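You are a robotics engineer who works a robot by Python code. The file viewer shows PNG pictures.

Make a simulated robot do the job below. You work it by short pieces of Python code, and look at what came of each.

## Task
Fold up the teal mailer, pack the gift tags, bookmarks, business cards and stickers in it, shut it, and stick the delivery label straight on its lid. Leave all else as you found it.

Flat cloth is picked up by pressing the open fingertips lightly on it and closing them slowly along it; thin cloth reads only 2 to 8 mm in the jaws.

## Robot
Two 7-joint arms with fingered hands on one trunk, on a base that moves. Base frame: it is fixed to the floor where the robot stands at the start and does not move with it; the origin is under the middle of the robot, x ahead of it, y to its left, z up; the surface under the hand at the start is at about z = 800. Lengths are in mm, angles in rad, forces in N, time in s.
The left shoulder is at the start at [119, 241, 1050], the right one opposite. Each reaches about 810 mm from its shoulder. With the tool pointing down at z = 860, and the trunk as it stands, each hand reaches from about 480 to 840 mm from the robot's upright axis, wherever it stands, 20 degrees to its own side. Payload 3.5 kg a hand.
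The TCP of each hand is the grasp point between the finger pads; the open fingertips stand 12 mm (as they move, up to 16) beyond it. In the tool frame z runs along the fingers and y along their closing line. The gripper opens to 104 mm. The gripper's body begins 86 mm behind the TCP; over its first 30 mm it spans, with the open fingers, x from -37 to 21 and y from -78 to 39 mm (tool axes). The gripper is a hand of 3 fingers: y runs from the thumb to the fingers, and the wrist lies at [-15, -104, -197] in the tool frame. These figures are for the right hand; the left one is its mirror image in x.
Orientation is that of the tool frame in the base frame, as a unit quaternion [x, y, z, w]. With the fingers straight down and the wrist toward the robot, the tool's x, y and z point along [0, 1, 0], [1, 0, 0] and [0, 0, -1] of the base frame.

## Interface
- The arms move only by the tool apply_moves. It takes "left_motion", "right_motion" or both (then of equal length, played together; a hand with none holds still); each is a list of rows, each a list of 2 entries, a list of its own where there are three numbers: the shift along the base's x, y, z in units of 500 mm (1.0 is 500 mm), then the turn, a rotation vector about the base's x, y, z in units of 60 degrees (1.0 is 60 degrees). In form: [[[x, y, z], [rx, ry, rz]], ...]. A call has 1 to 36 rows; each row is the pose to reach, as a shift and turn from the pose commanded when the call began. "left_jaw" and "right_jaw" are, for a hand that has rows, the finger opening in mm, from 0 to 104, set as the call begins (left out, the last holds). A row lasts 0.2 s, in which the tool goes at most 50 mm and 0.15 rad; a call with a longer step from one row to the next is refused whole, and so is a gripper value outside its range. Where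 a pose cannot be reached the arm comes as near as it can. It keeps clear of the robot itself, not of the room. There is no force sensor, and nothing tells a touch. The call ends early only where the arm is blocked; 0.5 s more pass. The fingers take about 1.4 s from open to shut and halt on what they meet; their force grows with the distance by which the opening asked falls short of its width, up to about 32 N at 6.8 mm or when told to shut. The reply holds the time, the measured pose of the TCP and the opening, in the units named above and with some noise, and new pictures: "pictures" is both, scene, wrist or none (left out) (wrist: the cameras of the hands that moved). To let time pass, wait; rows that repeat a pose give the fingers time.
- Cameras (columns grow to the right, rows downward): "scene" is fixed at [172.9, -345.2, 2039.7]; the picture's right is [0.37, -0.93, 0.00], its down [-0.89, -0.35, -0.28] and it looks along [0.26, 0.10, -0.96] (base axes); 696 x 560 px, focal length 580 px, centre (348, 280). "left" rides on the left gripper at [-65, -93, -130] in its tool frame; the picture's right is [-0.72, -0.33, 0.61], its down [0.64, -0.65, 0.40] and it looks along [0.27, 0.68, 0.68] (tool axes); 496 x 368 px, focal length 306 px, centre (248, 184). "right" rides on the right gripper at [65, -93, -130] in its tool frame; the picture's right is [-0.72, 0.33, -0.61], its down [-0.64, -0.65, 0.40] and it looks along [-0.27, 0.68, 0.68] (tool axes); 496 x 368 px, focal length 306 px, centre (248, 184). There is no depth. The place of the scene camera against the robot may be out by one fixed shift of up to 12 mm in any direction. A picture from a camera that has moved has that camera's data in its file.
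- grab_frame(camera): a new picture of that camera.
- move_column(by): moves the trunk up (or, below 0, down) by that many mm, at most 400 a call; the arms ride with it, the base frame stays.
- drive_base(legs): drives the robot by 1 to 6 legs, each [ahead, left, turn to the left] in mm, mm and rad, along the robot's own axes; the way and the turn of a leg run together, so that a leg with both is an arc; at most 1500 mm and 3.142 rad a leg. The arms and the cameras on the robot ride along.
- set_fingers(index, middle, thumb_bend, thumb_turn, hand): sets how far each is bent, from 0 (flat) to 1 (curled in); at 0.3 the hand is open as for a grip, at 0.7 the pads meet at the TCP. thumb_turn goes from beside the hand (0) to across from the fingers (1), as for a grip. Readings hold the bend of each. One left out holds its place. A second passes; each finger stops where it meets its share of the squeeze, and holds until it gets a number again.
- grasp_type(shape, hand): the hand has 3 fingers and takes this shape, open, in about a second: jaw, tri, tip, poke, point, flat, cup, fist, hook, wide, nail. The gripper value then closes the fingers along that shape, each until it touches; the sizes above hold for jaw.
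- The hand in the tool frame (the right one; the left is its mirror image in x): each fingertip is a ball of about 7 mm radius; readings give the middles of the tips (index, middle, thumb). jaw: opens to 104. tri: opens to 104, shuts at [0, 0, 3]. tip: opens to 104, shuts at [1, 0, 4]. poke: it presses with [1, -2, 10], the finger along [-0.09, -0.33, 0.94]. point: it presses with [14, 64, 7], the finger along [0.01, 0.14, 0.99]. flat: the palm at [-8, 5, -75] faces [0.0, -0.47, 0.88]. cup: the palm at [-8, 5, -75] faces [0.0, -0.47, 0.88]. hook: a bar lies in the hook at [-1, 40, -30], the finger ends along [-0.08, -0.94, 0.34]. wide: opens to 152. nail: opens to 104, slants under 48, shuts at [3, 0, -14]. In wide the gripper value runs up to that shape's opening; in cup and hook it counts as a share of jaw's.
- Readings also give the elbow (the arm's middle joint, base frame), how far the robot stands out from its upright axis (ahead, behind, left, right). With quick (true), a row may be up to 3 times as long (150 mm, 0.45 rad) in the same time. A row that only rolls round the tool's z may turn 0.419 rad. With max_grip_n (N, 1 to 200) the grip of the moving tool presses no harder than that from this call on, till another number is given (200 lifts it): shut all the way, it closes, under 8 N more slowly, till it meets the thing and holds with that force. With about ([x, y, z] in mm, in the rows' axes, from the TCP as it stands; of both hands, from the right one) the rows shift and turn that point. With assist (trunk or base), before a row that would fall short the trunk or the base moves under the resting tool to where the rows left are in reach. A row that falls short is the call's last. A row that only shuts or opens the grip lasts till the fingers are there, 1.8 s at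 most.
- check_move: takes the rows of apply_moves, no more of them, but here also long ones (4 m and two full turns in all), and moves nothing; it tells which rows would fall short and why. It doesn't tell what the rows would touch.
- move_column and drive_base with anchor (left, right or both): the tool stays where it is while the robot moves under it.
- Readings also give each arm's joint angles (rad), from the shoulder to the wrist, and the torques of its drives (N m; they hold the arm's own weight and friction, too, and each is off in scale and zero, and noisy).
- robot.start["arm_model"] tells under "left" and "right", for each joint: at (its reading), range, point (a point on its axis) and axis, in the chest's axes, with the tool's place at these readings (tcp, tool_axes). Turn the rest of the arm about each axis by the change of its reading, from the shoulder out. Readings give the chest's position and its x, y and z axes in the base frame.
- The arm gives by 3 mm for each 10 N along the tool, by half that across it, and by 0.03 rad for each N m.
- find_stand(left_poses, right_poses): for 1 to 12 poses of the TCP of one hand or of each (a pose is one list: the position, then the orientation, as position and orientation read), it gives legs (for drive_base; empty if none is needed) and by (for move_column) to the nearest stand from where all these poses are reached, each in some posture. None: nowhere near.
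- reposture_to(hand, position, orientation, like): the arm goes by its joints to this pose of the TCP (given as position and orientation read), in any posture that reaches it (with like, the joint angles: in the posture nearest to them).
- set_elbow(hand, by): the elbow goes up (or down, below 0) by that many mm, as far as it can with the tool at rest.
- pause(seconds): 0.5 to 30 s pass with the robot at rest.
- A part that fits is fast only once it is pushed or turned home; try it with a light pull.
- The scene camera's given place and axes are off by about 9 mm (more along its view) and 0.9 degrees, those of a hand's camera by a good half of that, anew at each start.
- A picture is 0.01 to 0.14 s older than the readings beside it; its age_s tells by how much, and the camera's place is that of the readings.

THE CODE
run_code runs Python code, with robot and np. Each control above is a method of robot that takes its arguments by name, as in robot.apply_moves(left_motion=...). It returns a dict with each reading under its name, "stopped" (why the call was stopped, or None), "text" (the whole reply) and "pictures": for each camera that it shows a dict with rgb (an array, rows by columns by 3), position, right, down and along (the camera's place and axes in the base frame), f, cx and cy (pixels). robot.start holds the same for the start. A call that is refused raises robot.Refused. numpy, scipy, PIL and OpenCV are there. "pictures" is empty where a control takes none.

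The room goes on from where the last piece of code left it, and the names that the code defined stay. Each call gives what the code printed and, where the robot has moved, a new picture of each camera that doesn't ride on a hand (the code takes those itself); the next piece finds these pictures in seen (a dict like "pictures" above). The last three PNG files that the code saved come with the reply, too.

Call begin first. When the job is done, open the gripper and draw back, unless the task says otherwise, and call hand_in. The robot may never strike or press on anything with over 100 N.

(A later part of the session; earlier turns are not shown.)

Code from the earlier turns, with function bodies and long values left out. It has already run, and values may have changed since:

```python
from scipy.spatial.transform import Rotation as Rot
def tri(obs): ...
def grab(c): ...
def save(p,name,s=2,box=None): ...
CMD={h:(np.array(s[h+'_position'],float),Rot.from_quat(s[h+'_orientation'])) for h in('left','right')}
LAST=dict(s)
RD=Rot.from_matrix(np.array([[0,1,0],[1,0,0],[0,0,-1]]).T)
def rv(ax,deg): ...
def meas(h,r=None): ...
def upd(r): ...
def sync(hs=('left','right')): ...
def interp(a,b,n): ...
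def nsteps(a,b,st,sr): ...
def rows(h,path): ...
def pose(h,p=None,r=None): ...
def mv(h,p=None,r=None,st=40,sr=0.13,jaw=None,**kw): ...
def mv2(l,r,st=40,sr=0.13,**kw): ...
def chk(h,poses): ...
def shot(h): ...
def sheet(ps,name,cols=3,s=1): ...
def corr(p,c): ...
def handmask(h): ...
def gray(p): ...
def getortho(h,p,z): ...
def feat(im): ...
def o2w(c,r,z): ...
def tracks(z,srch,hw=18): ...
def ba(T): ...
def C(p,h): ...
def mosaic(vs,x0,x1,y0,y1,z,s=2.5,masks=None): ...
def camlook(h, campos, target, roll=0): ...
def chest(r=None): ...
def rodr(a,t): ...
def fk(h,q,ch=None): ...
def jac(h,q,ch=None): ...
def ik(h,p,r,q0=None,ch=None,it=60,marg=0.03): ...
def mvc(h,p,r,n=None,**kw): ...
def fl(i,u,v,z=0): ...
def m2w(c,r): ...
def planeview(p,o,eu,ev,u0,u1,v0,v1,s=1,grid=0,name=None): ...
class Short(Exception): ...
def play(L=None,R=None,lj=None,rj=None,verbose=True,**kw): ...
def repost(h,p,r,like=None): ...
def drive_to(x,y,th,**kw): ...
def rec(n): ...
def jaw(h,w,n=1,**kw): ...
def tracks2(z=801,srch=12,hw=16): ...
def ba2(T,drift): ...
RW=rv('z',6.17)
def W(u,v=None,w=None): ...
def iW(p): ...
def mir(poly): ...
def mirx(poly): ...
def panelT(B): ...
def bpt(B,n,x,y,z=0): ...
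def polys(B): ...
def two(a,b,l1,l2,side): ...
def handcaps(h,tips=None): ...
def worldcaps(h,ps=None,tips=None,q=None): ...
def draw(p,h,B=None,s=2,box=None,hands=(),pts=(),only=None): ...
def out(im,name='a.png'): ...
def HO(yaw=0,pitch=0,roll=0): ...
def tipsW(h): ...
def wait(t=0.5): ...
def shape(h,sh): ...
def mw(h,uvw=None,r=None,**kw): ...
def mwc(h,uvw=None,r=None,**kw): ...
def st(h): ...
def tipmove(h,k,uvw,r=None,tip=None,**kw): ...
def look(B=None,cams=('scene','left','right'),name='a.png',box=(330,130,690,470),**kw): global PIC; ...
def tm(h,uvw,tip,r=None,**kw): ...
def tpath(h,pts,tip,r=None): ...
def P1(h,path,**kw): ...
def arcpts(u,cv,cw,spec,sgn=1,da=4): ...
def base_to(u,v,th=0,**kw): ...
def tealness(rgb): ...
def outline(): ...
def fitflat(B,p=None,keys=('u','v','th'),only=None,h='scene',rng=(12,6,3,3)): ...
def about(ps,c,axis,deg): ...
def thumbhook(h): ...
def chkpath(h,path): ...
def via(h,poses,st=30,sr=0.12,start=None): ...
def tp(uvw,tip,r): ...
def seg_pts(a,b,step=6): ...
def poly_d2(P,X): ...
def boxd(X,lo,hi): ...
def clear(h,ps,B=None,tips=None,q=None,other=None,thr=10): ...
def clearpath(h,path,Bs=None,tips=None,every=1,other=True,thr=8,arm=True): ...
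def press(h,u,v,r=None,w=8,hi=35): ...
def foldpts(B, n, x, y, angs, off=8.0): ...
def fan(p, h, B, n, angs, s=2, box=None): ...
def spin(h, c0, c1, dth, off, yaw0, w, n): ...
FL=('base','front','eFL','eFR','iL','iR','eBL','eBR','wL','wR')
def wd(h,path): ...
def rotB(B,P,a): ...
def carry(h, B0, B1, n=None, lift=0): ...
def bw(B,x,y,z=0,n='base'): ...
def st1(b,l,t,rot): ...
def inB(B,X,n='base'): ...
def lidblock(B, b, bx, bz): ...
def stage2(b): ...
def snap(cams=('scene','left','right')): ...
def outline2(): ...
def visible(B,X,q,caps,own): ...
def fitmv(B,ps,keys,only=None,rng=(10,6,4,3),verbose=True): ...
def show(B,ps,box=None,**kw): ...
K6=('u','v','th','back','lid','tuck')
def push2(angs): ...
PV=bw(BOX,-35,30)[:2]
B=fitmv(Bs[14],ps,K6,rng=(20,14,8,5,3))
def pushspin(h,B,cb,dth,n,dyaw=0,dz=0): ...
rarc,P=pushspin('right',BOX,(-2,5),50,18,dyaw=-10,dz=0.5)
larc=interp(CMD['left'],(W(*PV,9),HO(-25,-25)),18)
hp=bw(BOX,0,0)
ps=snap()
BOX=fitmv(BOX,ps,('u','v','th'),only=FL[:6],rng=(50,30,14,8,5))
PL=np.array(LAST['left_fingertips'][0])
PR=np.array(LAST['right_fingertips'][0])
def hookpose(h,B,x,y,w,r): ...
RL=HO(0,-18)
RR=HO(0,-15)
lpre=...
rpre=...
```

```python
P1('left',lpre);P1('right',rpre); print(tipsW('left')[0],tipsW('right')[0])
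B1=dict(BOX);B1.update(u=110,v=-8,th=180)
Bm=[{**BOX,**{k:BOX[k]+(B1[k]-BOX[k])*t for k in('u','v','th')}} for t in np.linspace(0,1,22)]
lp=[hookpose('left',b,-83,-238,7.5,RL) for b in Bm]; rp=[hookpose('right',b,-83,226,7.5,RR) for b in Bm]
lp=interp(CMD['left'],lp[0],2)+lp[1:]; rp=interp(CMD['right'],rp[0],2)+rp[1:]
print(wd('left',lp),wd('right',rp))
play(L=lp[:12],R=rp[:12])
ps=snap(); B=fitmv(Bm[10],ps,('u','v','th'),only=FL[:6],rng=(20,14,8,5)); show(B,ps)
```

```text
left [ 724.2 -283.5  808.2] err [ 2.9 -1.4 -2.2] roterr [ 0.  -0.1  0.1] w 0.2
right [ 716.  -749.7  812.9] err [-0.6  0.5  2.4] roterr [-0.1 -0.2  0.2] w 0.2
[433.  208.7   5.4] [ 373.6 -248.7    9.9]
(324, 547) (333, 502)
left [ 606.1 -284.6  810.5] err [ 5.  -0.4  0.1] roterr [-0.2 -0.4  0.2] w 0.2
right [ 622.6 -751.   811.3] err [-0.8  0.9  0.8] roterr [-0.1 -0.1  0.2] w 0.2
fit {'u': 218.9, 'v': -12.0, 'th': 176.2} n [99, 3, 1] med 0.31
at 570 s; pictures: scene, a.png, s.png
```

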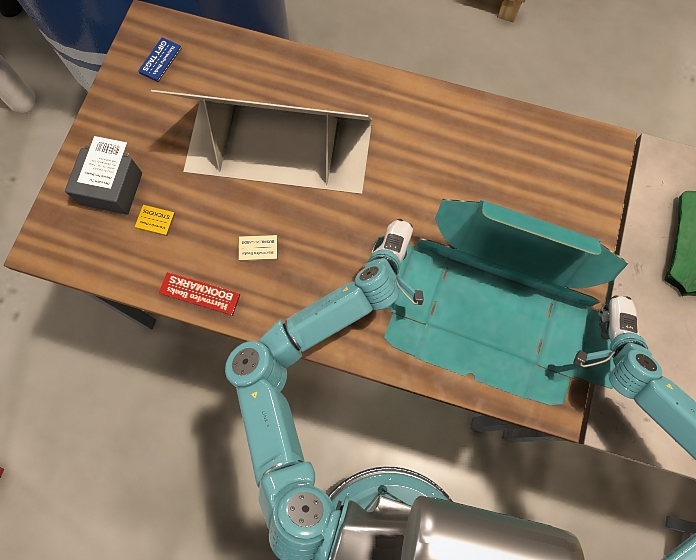

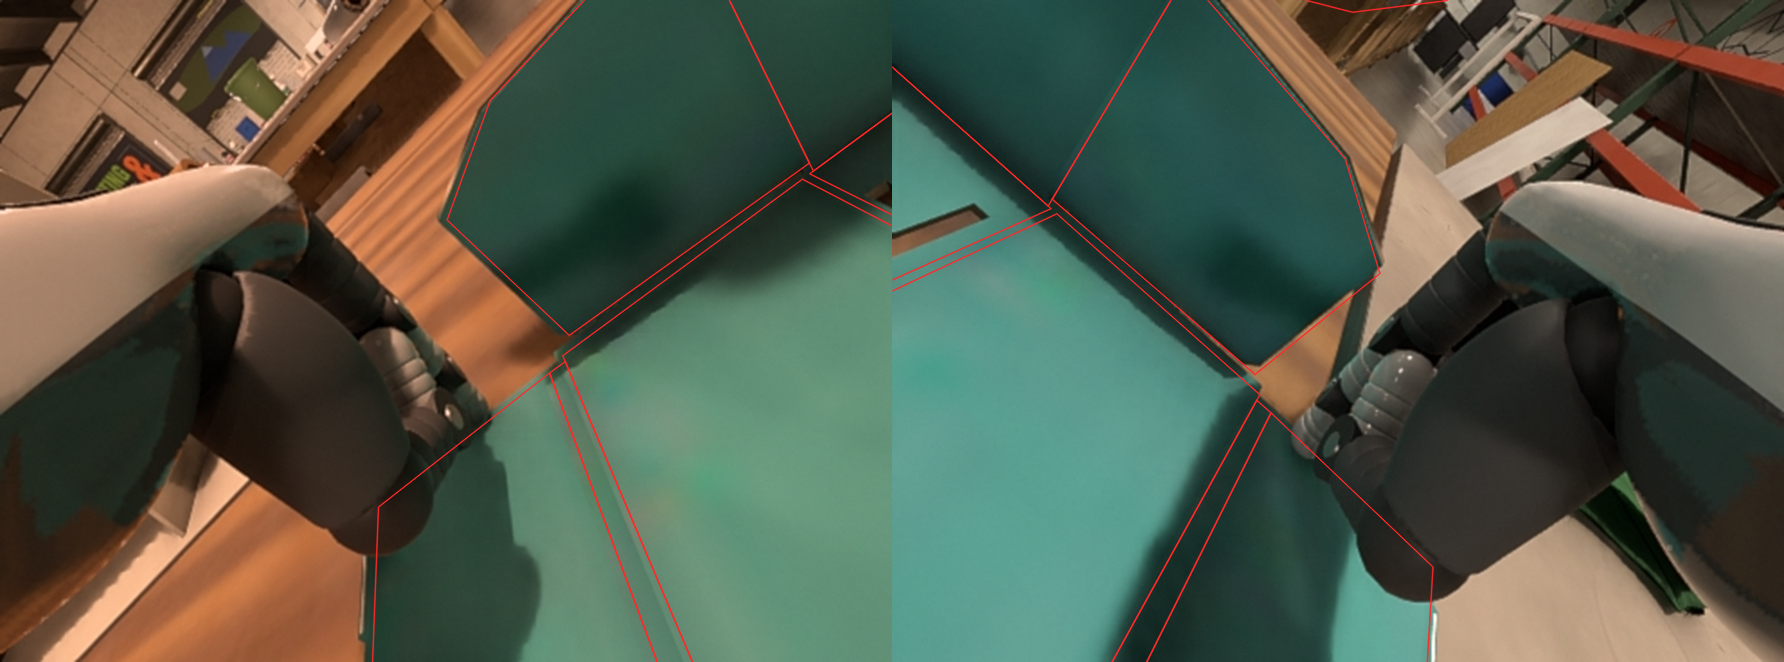

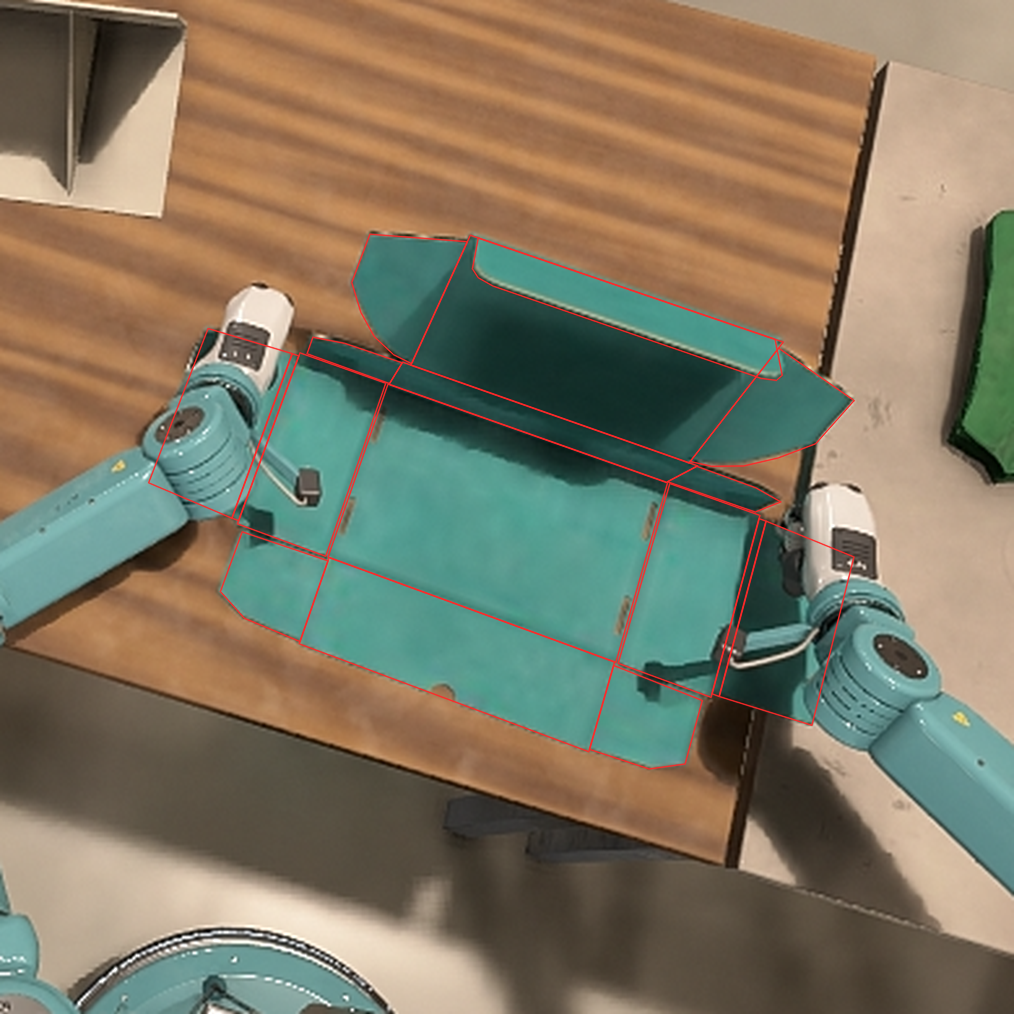

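```python
play(L=lp[12:],R=rp[12:])
mv2((CMD['left'][0]+RW.apply([8,5,0]),None),(CMD['right'][0]+RW.apply([8,-5,0]),None),verbose=False)
mv2((CMD['left'][0]+RW.apply([0,20,100]),None),(CMD['right'][0]+RW.apply([0,-20,100]),None),verbose=False)
mv2((W(110,250,150),HO(-60,0)),(W(110,-260,150),HO(60,0)),verbose=False)
base_to(-450,-10)
ps=snap(); BOX=fitmv(B1,ps,('u','v','th'),only=FL[:6],rng=(20,14,8,5));BOX=fitmv(BOX,ps,K6,rng=(6,4,3)); show(BOX,ps)
```

```text
left [ 488.8 -287.7  809.9] err [ 3.7  0.1 -0.5] roterr [-0.2 -0.4  0.2] w 0.2
right [ 536.2 -751.8  812.5] err [-0.8  1.4  2. ] roterr [-0.2 -0.1  0.2] w 0.2
drive None [-125.6, -594.0, 0.106] [549.0, 240.0, 573.0, 581.0]
base W [-447.7   -6.3    0. ] -0.09664737161327422
fit {'u': 134.4, 'v': -11.7, 'th': 183.5} n [160, 91, 86] med 0.57
fit {'u': 134.5, 'v': -11.8, 'th': 183.5, 'back': 93.2, 'lid': -20.8, 'tuck': 65.1} n [316, 149, 141] med 0.61
at 578 s; pictures: scene, a.png, s.png
```

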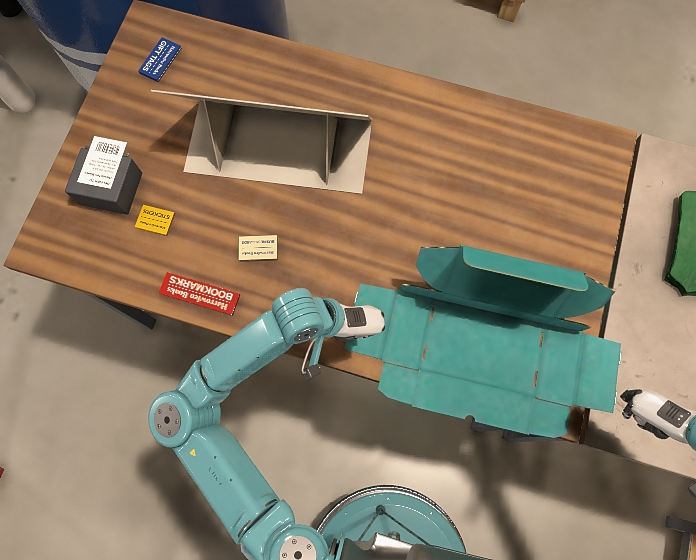

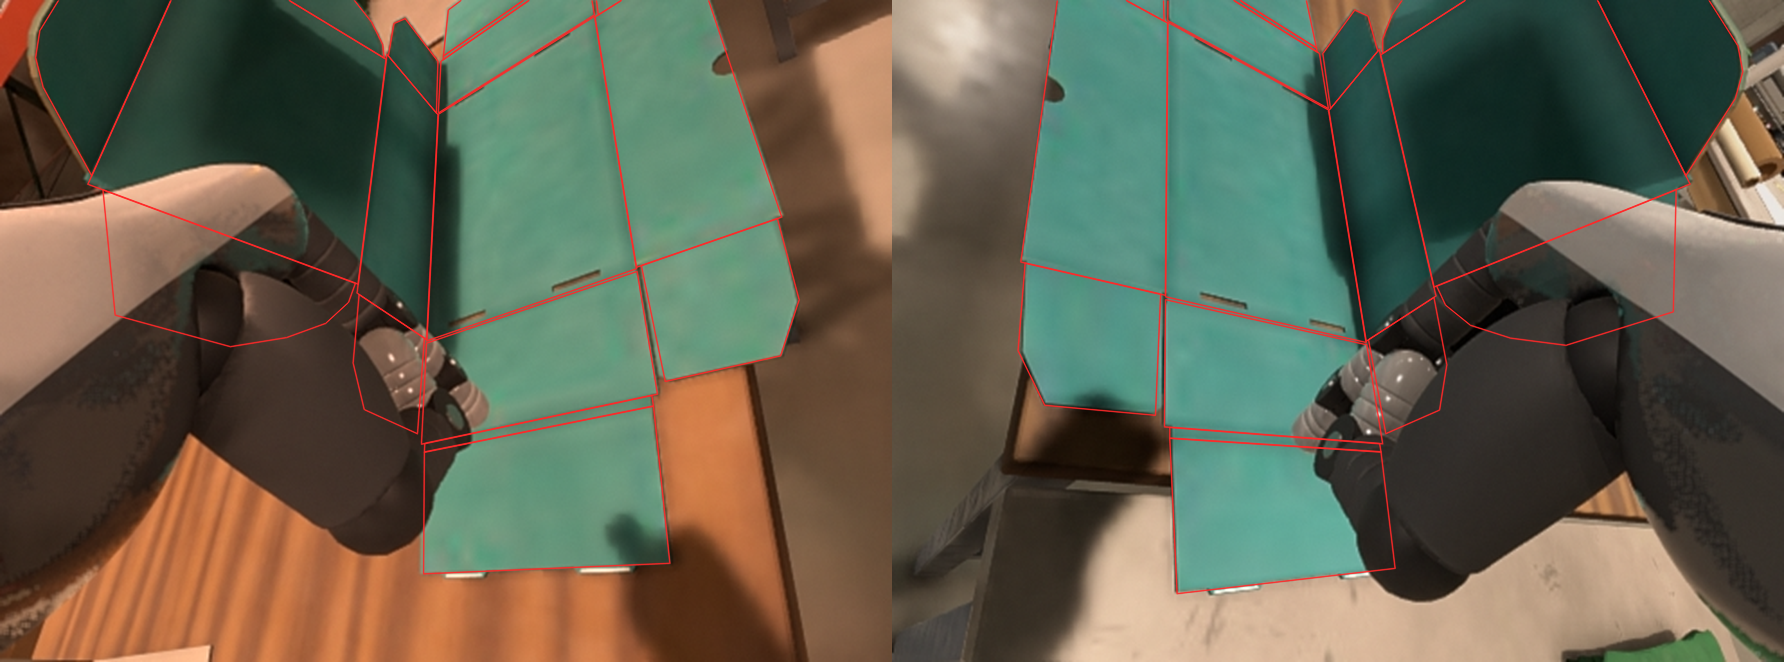

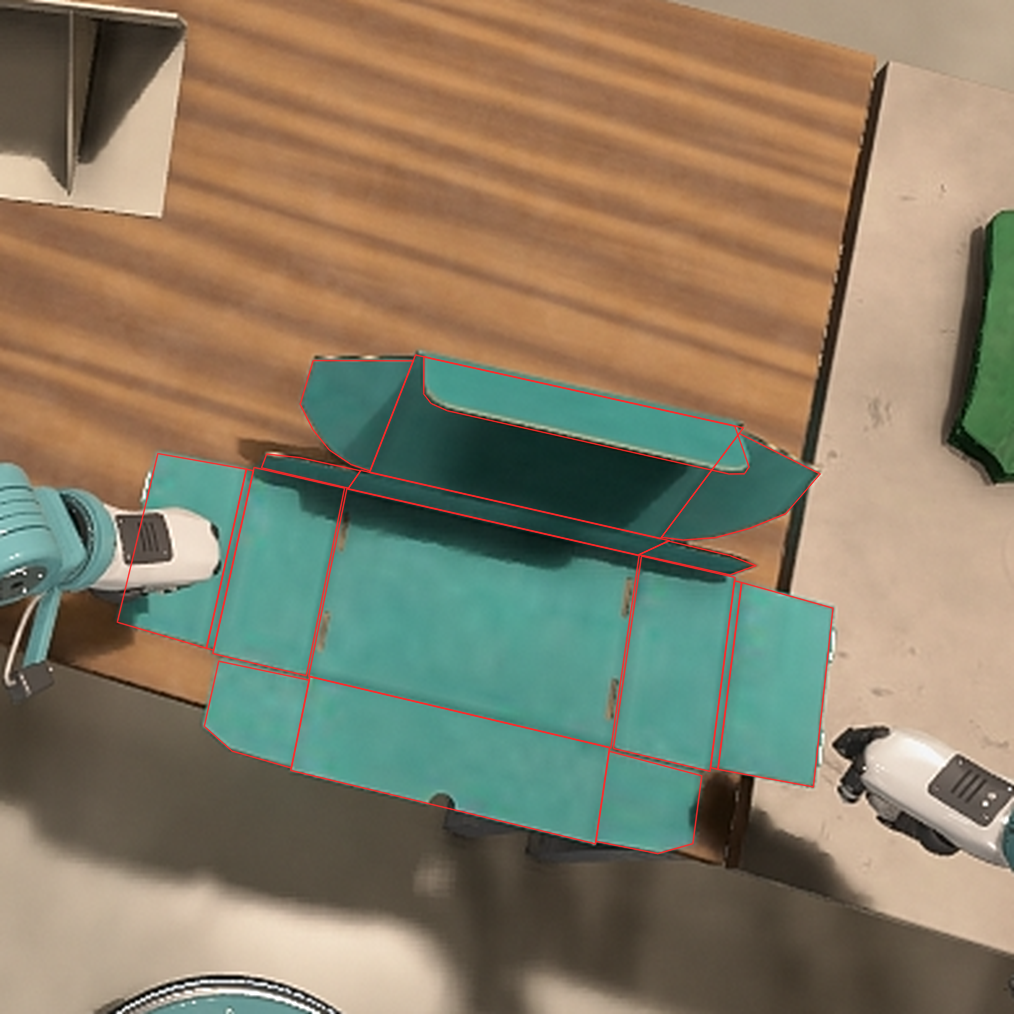

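```python
shape('right','jaw'); jaw('right',50); shape('left','flat'); wait(); LT=np.array(LAST['left_fingertips']); MT=LT[1]; print(LT)
hp=bw(BOX,42,0); press('right',hp[0],hp[1],HO(90,0),w=7,hi=110)
angs=np.arange(-6,79,6.)
pts,Bs=foldpts(BOX,'front',146,-50,angs,off=9)
Rh=HO(-66,-27); print(pts[0])
path=tpath('left',pts,MT,Rh)
pre=via('left',[tp([-62,120,90],MT,Rh),tp([-62,70,-32],MT,Rh),tp([pts[0][0],pts[0][1],-32],MT,Rh)],st=20)
print(wd('left',pre+path),chkpath('left',pre+path)); clearpath('left',pre,BOX,thr=12); clearpath('left',path,Bs,thr=12);
```

```text
[[-12.2  96.9 -23.9]
 [ 11.1 106.4 -19.3]
 [-41.3  56.7 -48.1]]
right W [ 91.7 -13.   15.6] err [-0.8  1.3  8.6] tips [[86.6, 18.9, 11.6], [102.7, 18.0, 11.7], [91.7, -46.6, 12.7]] w 50.1
[-13.   29.3 -14.2]
(240, 359) True
left clear: {'f1tip-table': (5.5, 21), 'palm-eFR': (11.5, 21)}
left clear: {'f1tip-front': (-7.9, 0), 'f1-front': (-4.7, 0), 'f1tip-table': (5.5, 0), 'f0tip-front': (6.9, 0), 'f1-eFR': (7.0, 0)}
at 587 s; pictures: scene
```

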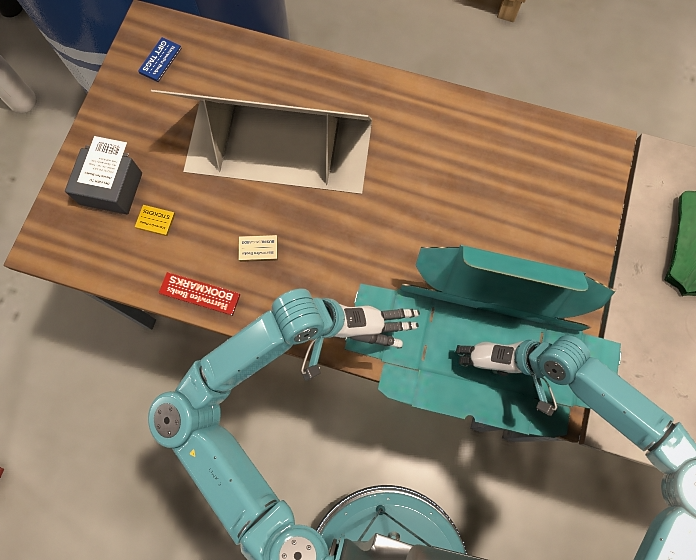

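```python
def fpath(B,n,angs,xy,tip,Rf,off=9):
    o=[];Bs=[]
    for a in angs:
        B2=dict(B);B2[n]=a;r_=Rf(a);o.append((bpt(B2,n,*xy(a),-off)-r_.apply(tip),r_));Bs.append(B2)
    return o,Bs
path,Bs=fpath(BOX,'front',angs,lambda a:(np.interp(a,[0,30],[146,139]),-50),MT,lambda a:Rh)
P1('left',pre+via('left',[path[0]],st=7,start=pre[-1])+path[1:]); st('left'); st('right')
ps=snap(); B=fitmv(Bs[-1],ps,('u','v','th','front'),rng=(8,5,3)); show(B,ps)
```

```text
left [ 289.3 -436.   790. ] err [-2.8 -0.1 -0.9] roterr [ 0.4 -0.2 -0.4] w 0.2
left W [-18.2 106.2 -10. ] err [-2.8  0.2 -0.9] tips [[-0.0, 32.5, 55.3], [24.4, 31.0, 59.2], [-44.8, 62.9, 58.2]] w 0.2
right W [ 92.7 -13.5  15.5] err [0.1 0.8 8.5] tips [[86.7, 18.4, 11.1], [103.9, 18.1, 11.8], [92.8, -46.6, 11.8]] w 49.2
fit {'u': 135.0, 'v': -11.5, 'th': 183.3, 'front': 72.3} n [246, 116, 56] med 0.72
at 596 s; pictures: scene, a.png, s.png
```

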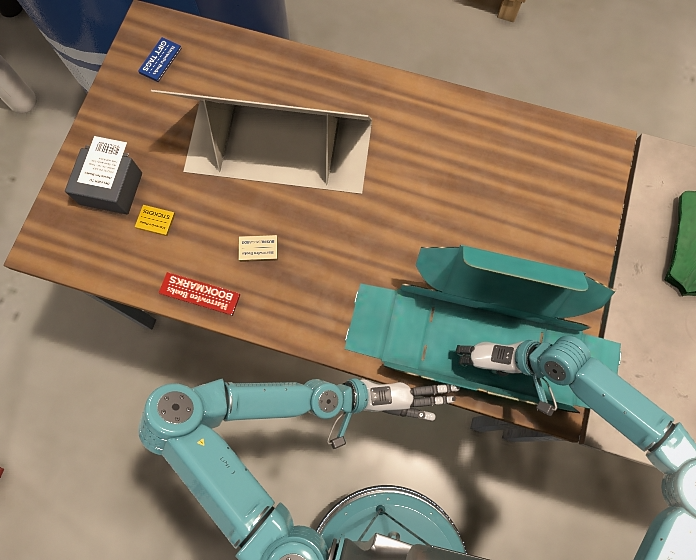

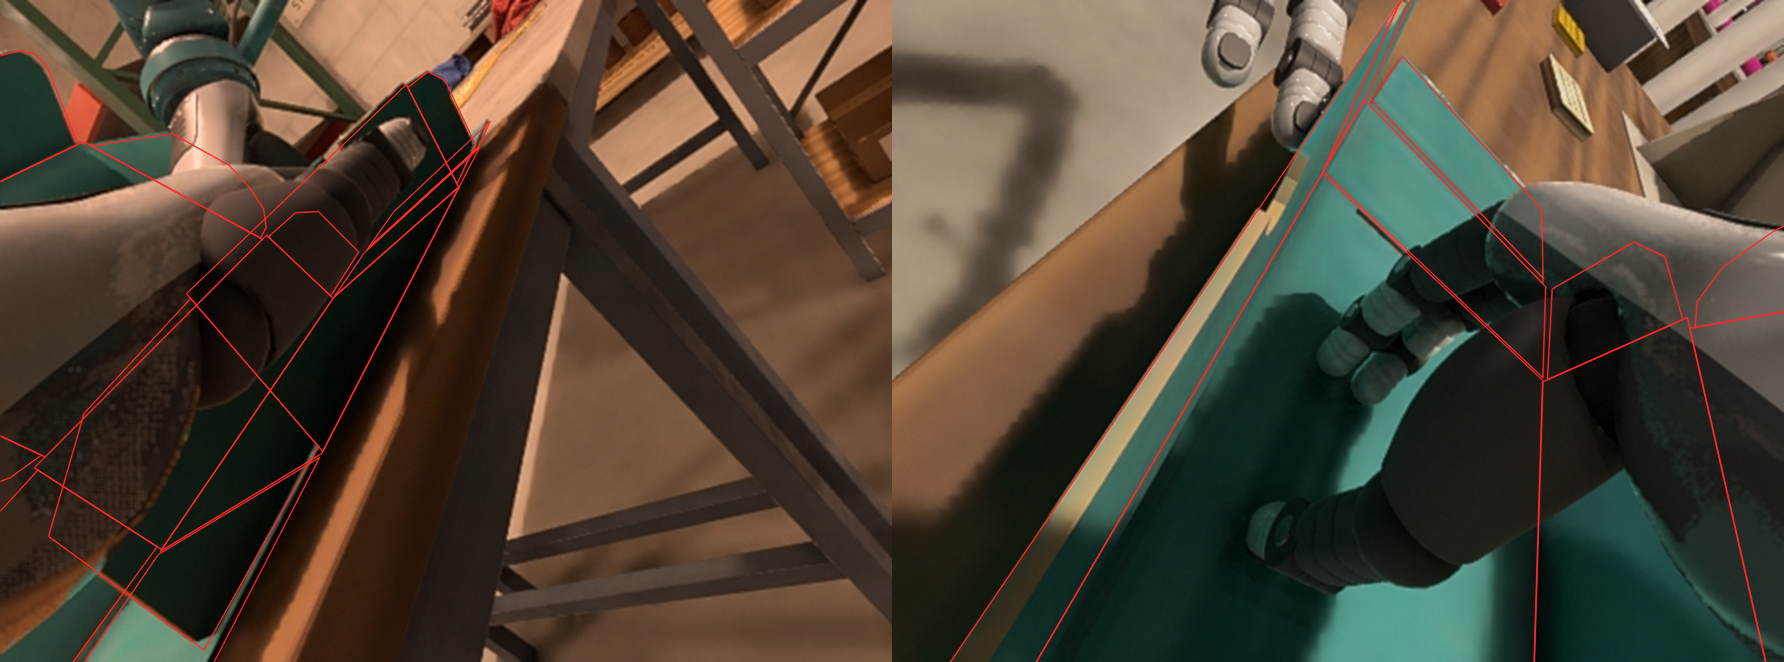

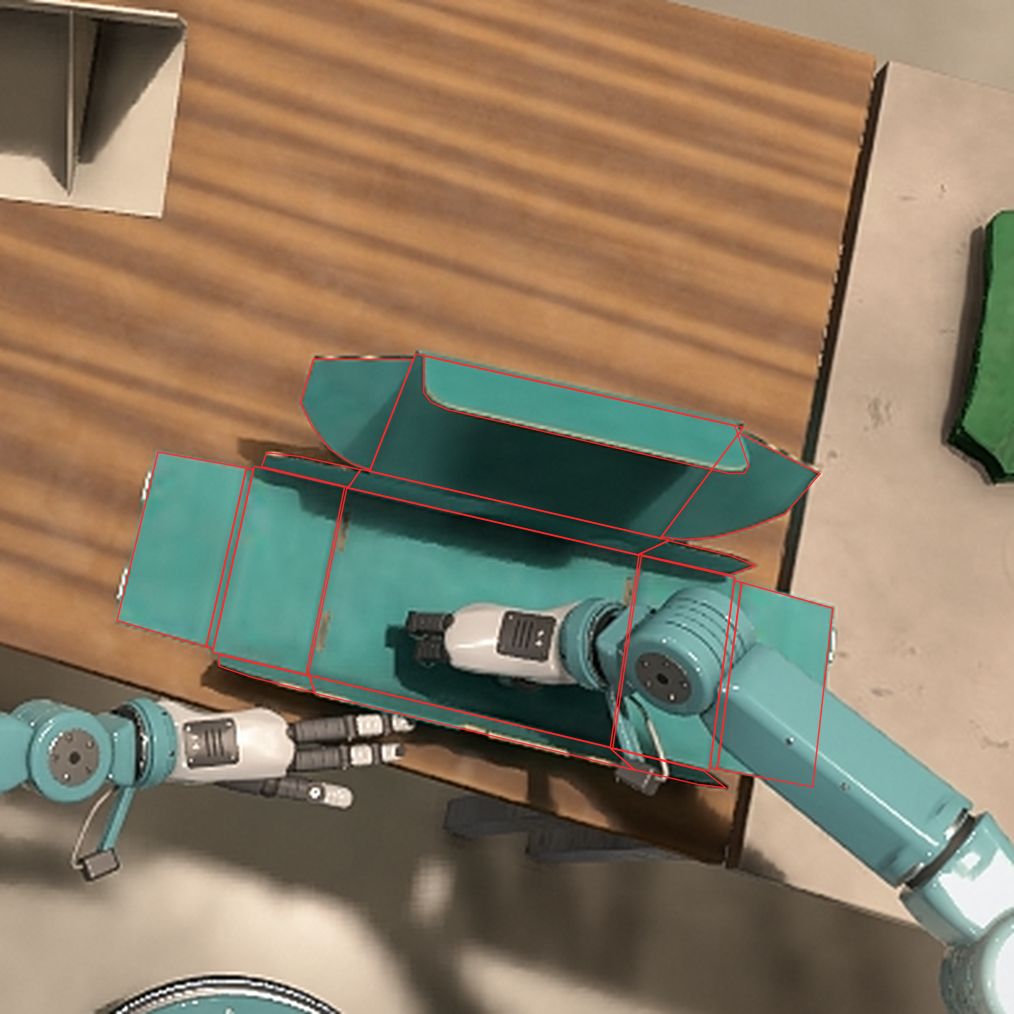

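```python
BOX.update(u=B['u'],v=B['v'],th=B['th'],front=72)
hp=bw(BOX,-14,-10); mw('right',[hp[0],hp[1],7],st=8); 
angs=np.arange(80,137.1,4.75)
Rf=lambda a:HO(-66,np.interp(a,[70,125],[-27,-10]))
path,Bs=fpath(BOX,'front',angs,lambda a:(141,-40),MT,Rf)
print(wd('left',path),chkpath('left',path)); clearpath('left',path,Bs,every=2,thr=15); print(clear('right',meas('right'),Bs[-1],thr=20))
P1('left',path); pk=snap(); Bk=dict(BOX);Bk['front']=130; Bk=fitmv(Bk,pk,('u','v','th','front'),rng=(8,5,3))
P1('left',path[-2::-1]); tm('left',[-30,60,70],MT,st=15)
ps=snap(); B=dict(Bk);B['front']=90; BOX=fitmv(B,ps,('u','v','th','front','back','lid'),rng=(10,6,4,3)); show(BOX,ps)
```

```text
right [ 462.9 -524.   814.5] err [-3.5  0.3  7.5] roterr [ 0.2  0.2 -0.1] w 42.1
left hand would fall short: row 7, 8, 9, 10, 11, 12, 13 (row 7: joint 3, 5 at its end (1 is at the shoulder); short by 5.0 mm and 0.035 rad; another posture of the arm reaches the last pose; with assist the robot looks for a place from which the rows are in reach)
left fingertips at the last pose, a
(293, 339) False
left clear: {'f1tip-front': (0.4, 12), 'f1-front': (14.8, 0)}
{('f0tip', 'table'): 4.3, ('f0tip', 'base'): 2.1, ('f1tip', 'table'): 4.9, ('f1tip', 'base'): 2.6, ('th', 'front'): 14.4, ('thtip', 'table'): 4.8, ('thtip', 'base'): 2.6, ('thtip', 'front'): 17.6}
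NOTE: ['left hand out of reach, approached as far as the arm can: row 7 (row 7: joint 3, 5 at its end (1 is at the shoulder); short by 5.0 mm and 0.035 rad)']
STOPPED: None
left [ 314.  -433.   812.1] target [ 344.4 -422.1  811.5] [2.358, 0.887, -2.566, 2.231, 2.697, 0.047, -1.194]
Traceback (most recent call last):
  File "code86", line 8, in <module>
    P1('left',path); pk=snap(); Bk=dict(BOX);Bk['front']=130; Bk=fitmv(Bk,pk,('u','v','th','front'),rng=(8,5,3))
    ~~^^^^^^^^^^^^^
  File "code31", line 5, in P1
    def P1(h,path,**kw): return play(**{('L' if h=='left' else 'R'):path},**kw)
                                ~~~~^^^^^^^^^^^^^^^^^^^^^^^^^^^^^^^^^^^^^^^^^^^
  File "code17", line 28, in play
    sync([h for h in P if P[h]]); raise Short()
                                  ^^^^^^^^^^^^^
Short
at 600 s; pictures: scene
```

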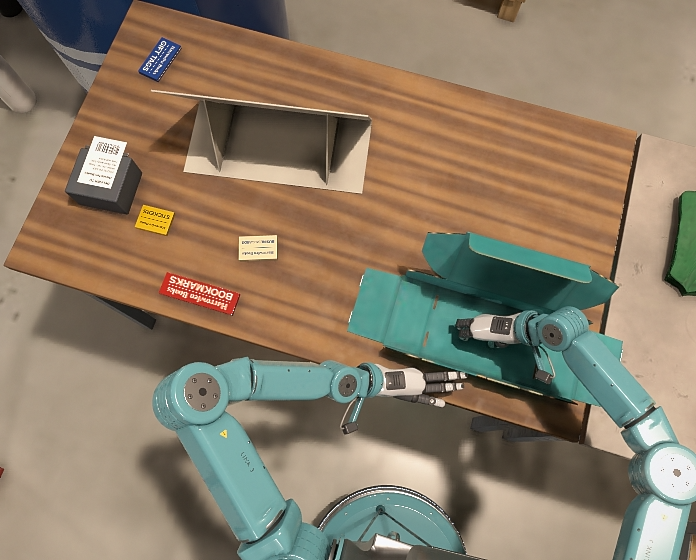

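```python
print(iW(LAST['left_elbow']))
try:
    mw('left',iW(CMD['left'][0])+[-25,10,25],st=8)
    mw('left',iW(CMD['left'][0])+[-15,20,60],st=15)
except Short: pass
print(LAST['left_joint angles'],iW(LAST['left_elbow']))
ps=snap(); B=dict(BOX);B.update(u=158,v=-8,th=178,front=55); B=fitmv(B,ps,('u','v','th'),only=('base','iL','iR','wL','wR','lid','tuck'),rng=(20,14,8,5)); BOX=fitmv(B,ps,('u','v','th','front','back','lid'),rng=(14,10,6,4,3)); show(BOX,ps)
```

```text
[-143.5  454.   339.5]
NOTE: ['left hand out of reach, approached as far as the arm can: row 2 (row 2: joint 3, 5 at its end (1 is at the shoulder); short by 10.0 mm and 0.017 rad)']
STOPPED: None
left [ 311.  -432.2  815.5] target [ 288.1 -425.7  837.1] [2.368, 0.894, -2.569, 2.238, 2.697, 0.038, -1.189]
[2.368, 0.894, -2.569, 2.238, 2.697, 0.038, -1.189] [-148.2  456.5  340.3]
fit {'u': 156.8, 'v': -10.3, 'th': 180.0} n [135, 12, 26] med 0.6
fit {'u': 157.6, 'v': -10.3, 'th': 180.2, 'front': 59.7, 'back': 93.3, 'lid': -20.5} n [241, 59, 33] med 0.67
at 601 s; pictures: scene, a.png, s.png
```

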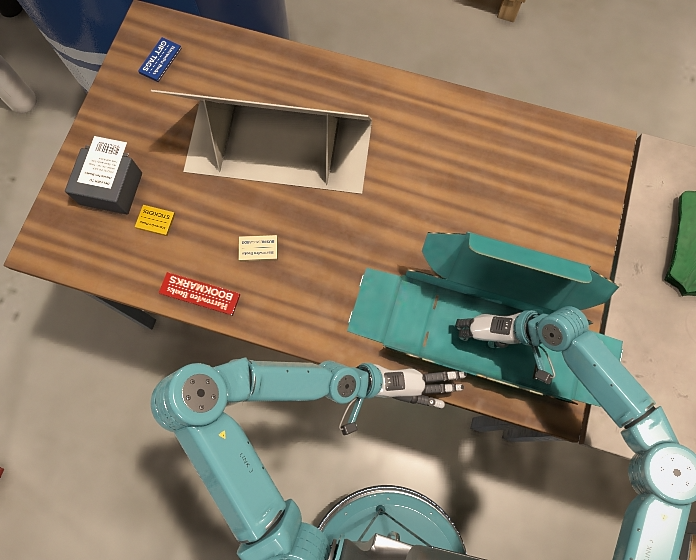

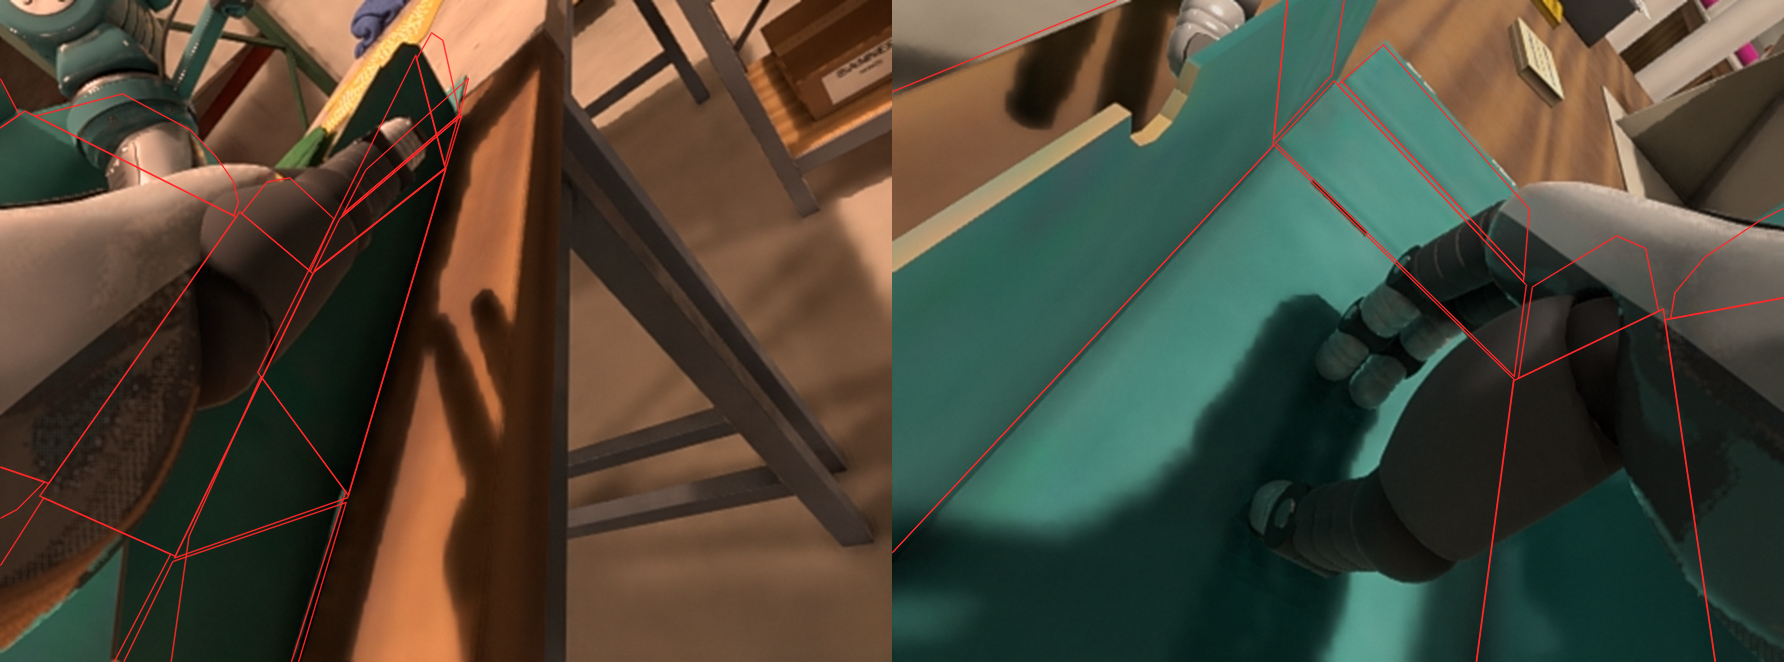

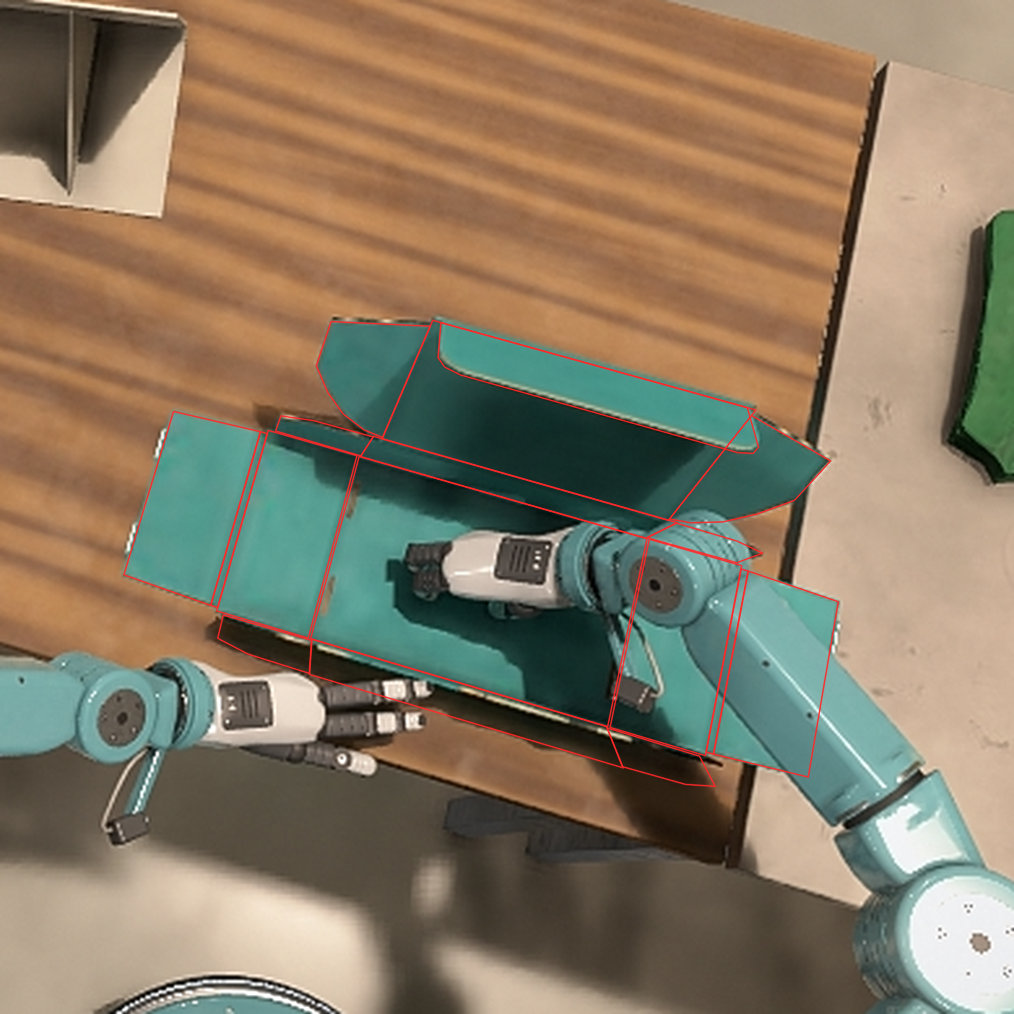

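```python
r=upd(robot.set_elbow(hand='left',by=-100)); sync(['left']); print(r['stopped'],LAST['left_joint angles'],iW(LAST['left_elbow']),tipsW('left')[1]); print(r['text'][-200:])
```

```text
None [2.368, 0.894, -2.569, 2.238, 2.698, 0.04, -1.187] [-146.2  454.2  341.5] [52.7 25.5 63.8]
g: [-125.9, -594.1, 0.106]
stands out: [664.0, 240.0, 542.0, 358.0]
chest position: [-32.9, -586.9, 1066.7]
chest axes: [[0.9589, 0.101, -0.2653], [-0.1047, 0.9945, -0.0001], [0.2638, 0.0279, 0.9642]]
at 602 s; pictures: scene
```

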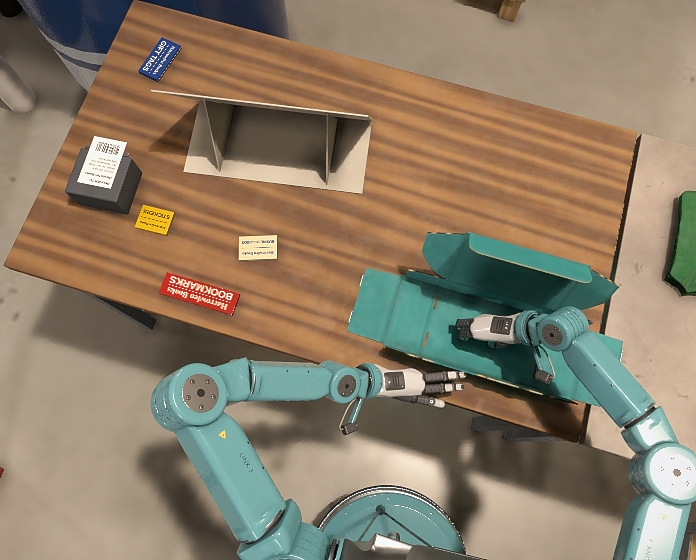

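```python
BOX['front']=82; BOX=fitmv(BOX,ps,('u','v','th','front'),rng=(8,5,3))
q0=np.array(LAST['left_joint angles'])
def jpath(h,qs,n=6):
    q=np.array(LAST[h+'_joint angles']);p0,R0_=fk(h,q)[:2];dp=CMD[h][0]-p0;dR=Rot.from_matrix(R0_).inv()*CMD[h][1];o=[]
    for q1 in qs:
        for t in np.arange(1,n+1)/n:
            p,Rm=fk(h,q+(np.array(q1)-q)*t)[:2];o.append((p+dp,Rot.from_matrix(Rm)*dR))
        q=np.array(q1)
    return o
q1=q0+[0,0.05,0.1,0,-0.2,-0.3,0.2]; q2=q0+[-0.15,0.15,0.4,0,-0.9,-0.7,0.9]
path=jpath('left',[q1,q2],6)
for p,r in path: print(iW(p+r.apply(MT)),end=' ')
print(); clearpath('left',path,BOX,thr=20,arm=False); print(chkpath('left',path))
```

```text
fit {'u': 157.5, 'v': -10.0, 'th': 180.1, 'front': 77.0} n [265, 87, 47] med 0.81
[42.8 19.2 68.4] [33.4 15.7 71. ] [24.1 13.  72.9] [15.  11.1 74.3] [ 6.1 10.2 75. ] [-2.4 10.1 75.1] [-11.2  10.1  72.3] [-16.6  12.8  67.2] [-18.   18.2  60.3] [-15.1  26.   52.4] [-7.6 36.3 44.3] [ 4.4 49.  36.8] 
left clear: {'f1tip-front': (9.3, 0)}
True
at 602 s; pictures: scene
```

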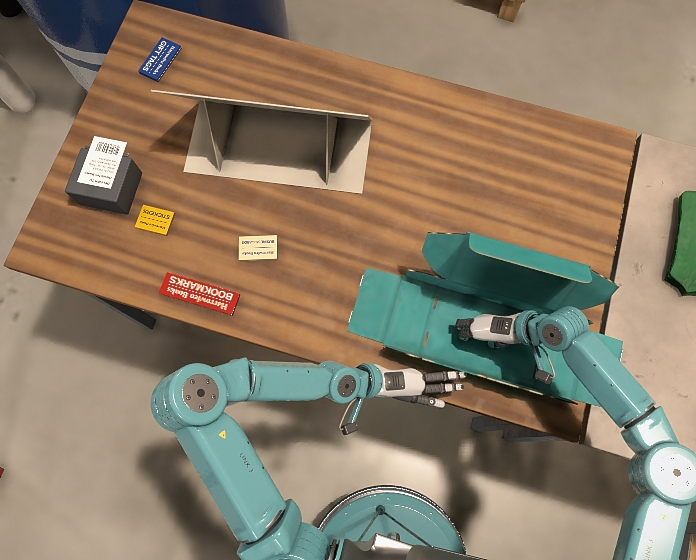

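```python
P1('left',path[:10]); print(LAST['left_joint angles'],iW(LAST['left_elbow']))
r=upd(robot.set_elbow(hand='left',by=-100)); sync(['left']); print(r['stopped'],LAST['left_joint angles'],iW(LAST['left_elbow']),tipsW('left')[1])
print((RW.inv()*CMD['left'][1]*RD.inv()).as_euler('ZYX',degrees=True))
```

```text
left [ 257.5 -418.2  822.7] err [ 0.7  1.4 -3.3] roterr [-0.3  0.3  0.4] w 0.2
[2.456, 0.885, -2.538, 2.231, 2.342, -0.367, -0.785] [-153.8  455.7  361.4]
None [1.957, 1.105, -1.888, 2.243, 1.859, -0.703, -0.396] [-171.1  488.3  265. ] [-14.   26.9  50.9]
[-78.2  -4.7  -6.9]
at 606 s; pictures: scene
```

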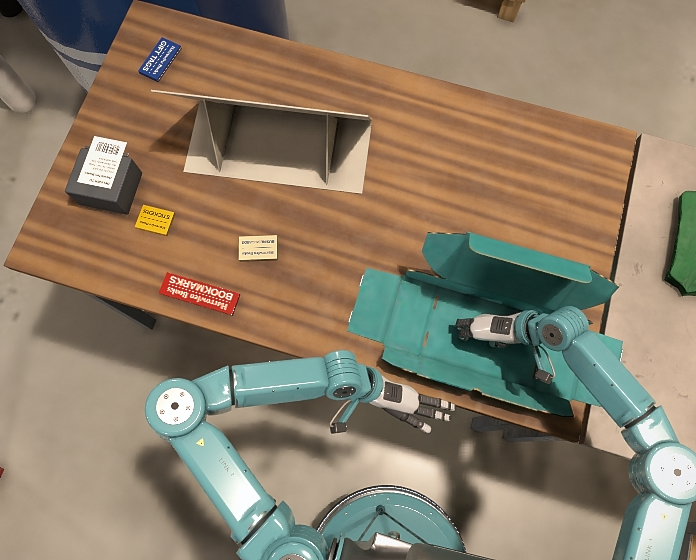

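```python
def elbow(h,by):
    c=CMD[h]; r=upd(robot.set_elbow(hand=h,by=by))
    if np.linalg.norm(meas(h)[0]-c[0])>6: sync([h])
    print(h,'elbow',iW(LAST[h+'_elbow']),LAST[h+'_joint angles'])
def go(h,path,**kw):
    if not chkpath(h,path): raise Short()
    r=P1(h,path,**kw); print('   q',LAST[h+'_joint angles'],'elbow',iW(LAST[h+'_elbow'])); return r
elbow('left',-70)
ps=snap(); BOX['front']=50; BOX=fitmv(BOX,ps,('u','v','th','front'),rng=(10,8,5,3)); print(inB(BOX,meas('right')[0]),LAST['right_fingertips'])
angs=np.linspace(42,136,20)
Rf=lambda a:HO(-68,np.interp(a,[45,125],[-14,0]))
path,Bs=fpath(BOX,'front',angs,lambda a:(141,-35),MT,Rf)
pre=via('left',[path[0]],st=12)
print(wd('left',path),chkpath('left',pre+path)); clearpath('left',pre,BOX,thr=15); clearpath('left',path,Bs,every=2,thr=15); print(clear('right',meas('right'),Bs[-1],thr=20))
```

```text
left elbow [-182.6  487.2  202.8] [1.412, 1.107, -1.267, 2.243, 1.7, -0.956, -0.321]
fit {'u': 157.7, 'v': -10.0, 'th': 180.2, 'front': 49.9} n [240, 55, 32] med 0.47
[ 10.5 -11.8  13.5] [[5.7, 29.8, 3.7], [-9.5, 29.7, 4.2], [1.4, -30.1, 2.8]]
(291, 374) True
left clear: {'f1tip-front': (9.2, 3), 'f1-front': (9.5, 3)}
left clear: {'f1tip-front': (-1.3, 0), 'f1-front': (1.7, 0), 'f0tip-front': (15.0, 0)}
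{('f0', 'front'): -1.6, ('f0tip', 'table'): 3.9, ('f0tip', 'base'): 1.7, ('f0tip', 'front'): 0.9, ('f1', 'front'): 15.8, ('f1tip', 'table'): 3.4, ('f1tip', 'base'): 1.2, ('f1tip', 'front'): 17.6, ('th', 'front'): 1.2, ('thtip', 'table'): 4.6, ('thtip', 'base'): 2.3, ('thtip', 'front'): 0.9}
at 607 s; pictures: scene
```

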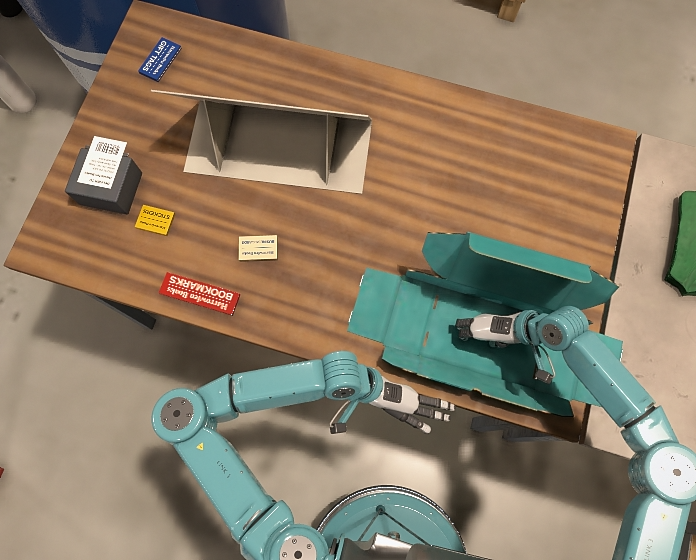

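```python
hp=bw(BOX,-14,-12); press('right',hp[0],hp[1],HO(88,0),w=6)
go('left',pre+path[1:]); pk=snap(); Bk=dict(BOX);Bk['front']=130
go('left',path[-2:6:-1]); tm('left',[-10,50,70],MT,st=15)
Bk=fitmv(Bk,pk,('u','v','th','front'),rng=(8,5,3))
ps=snap(); B=dict(Bk);B['front']=88; BOX=fitmv(B,ps,('u','v','th','front','back','lid'),rng=(10,6,4,3)); show(BOX,ps)
```

```text
right W [171.2   2.3  14.6] err [-0.4  0.3  8.6] tips [[166.2, 33.9, 10.3], [183.3, 33.3, 10.8], [170.1, -31.7, 10.9]] w 49.9
left [ 366.8 -414.6  835. ] err [-2.2 -0.4  4.6] roterr [ 0.3 -0.3 -0.9] w 0.2
   q [1.508, 0.874, -1.246, 1.957, 1.508, -1.073, -0.188] elbow [-126.5  446.2  195.5]
left [ 311.1 -427.6  826.2] err [-0.6 -3.4  3.2] roterr [ 0.6  0.1 -0.2] w 0.2
   q [1.365, 1.052, -1.22, 2.229, 1.401, -0.873, -0.08] elbow [-173.3  477.1  188.7]
fit {'u': 157.0, 'v': -10.9, 'th': 180.2, 'front': 130.8} n [207, 98, 44] med 0.73
fit {'u': 157.8, 'v': -9.9, 'th': 180.1, 'front': 82.6, 'back': 93.6, 'lid': -20.9} n [256, 84, 44] med 0.7
at 621 s; pictures: scene, a.png, s.png
```

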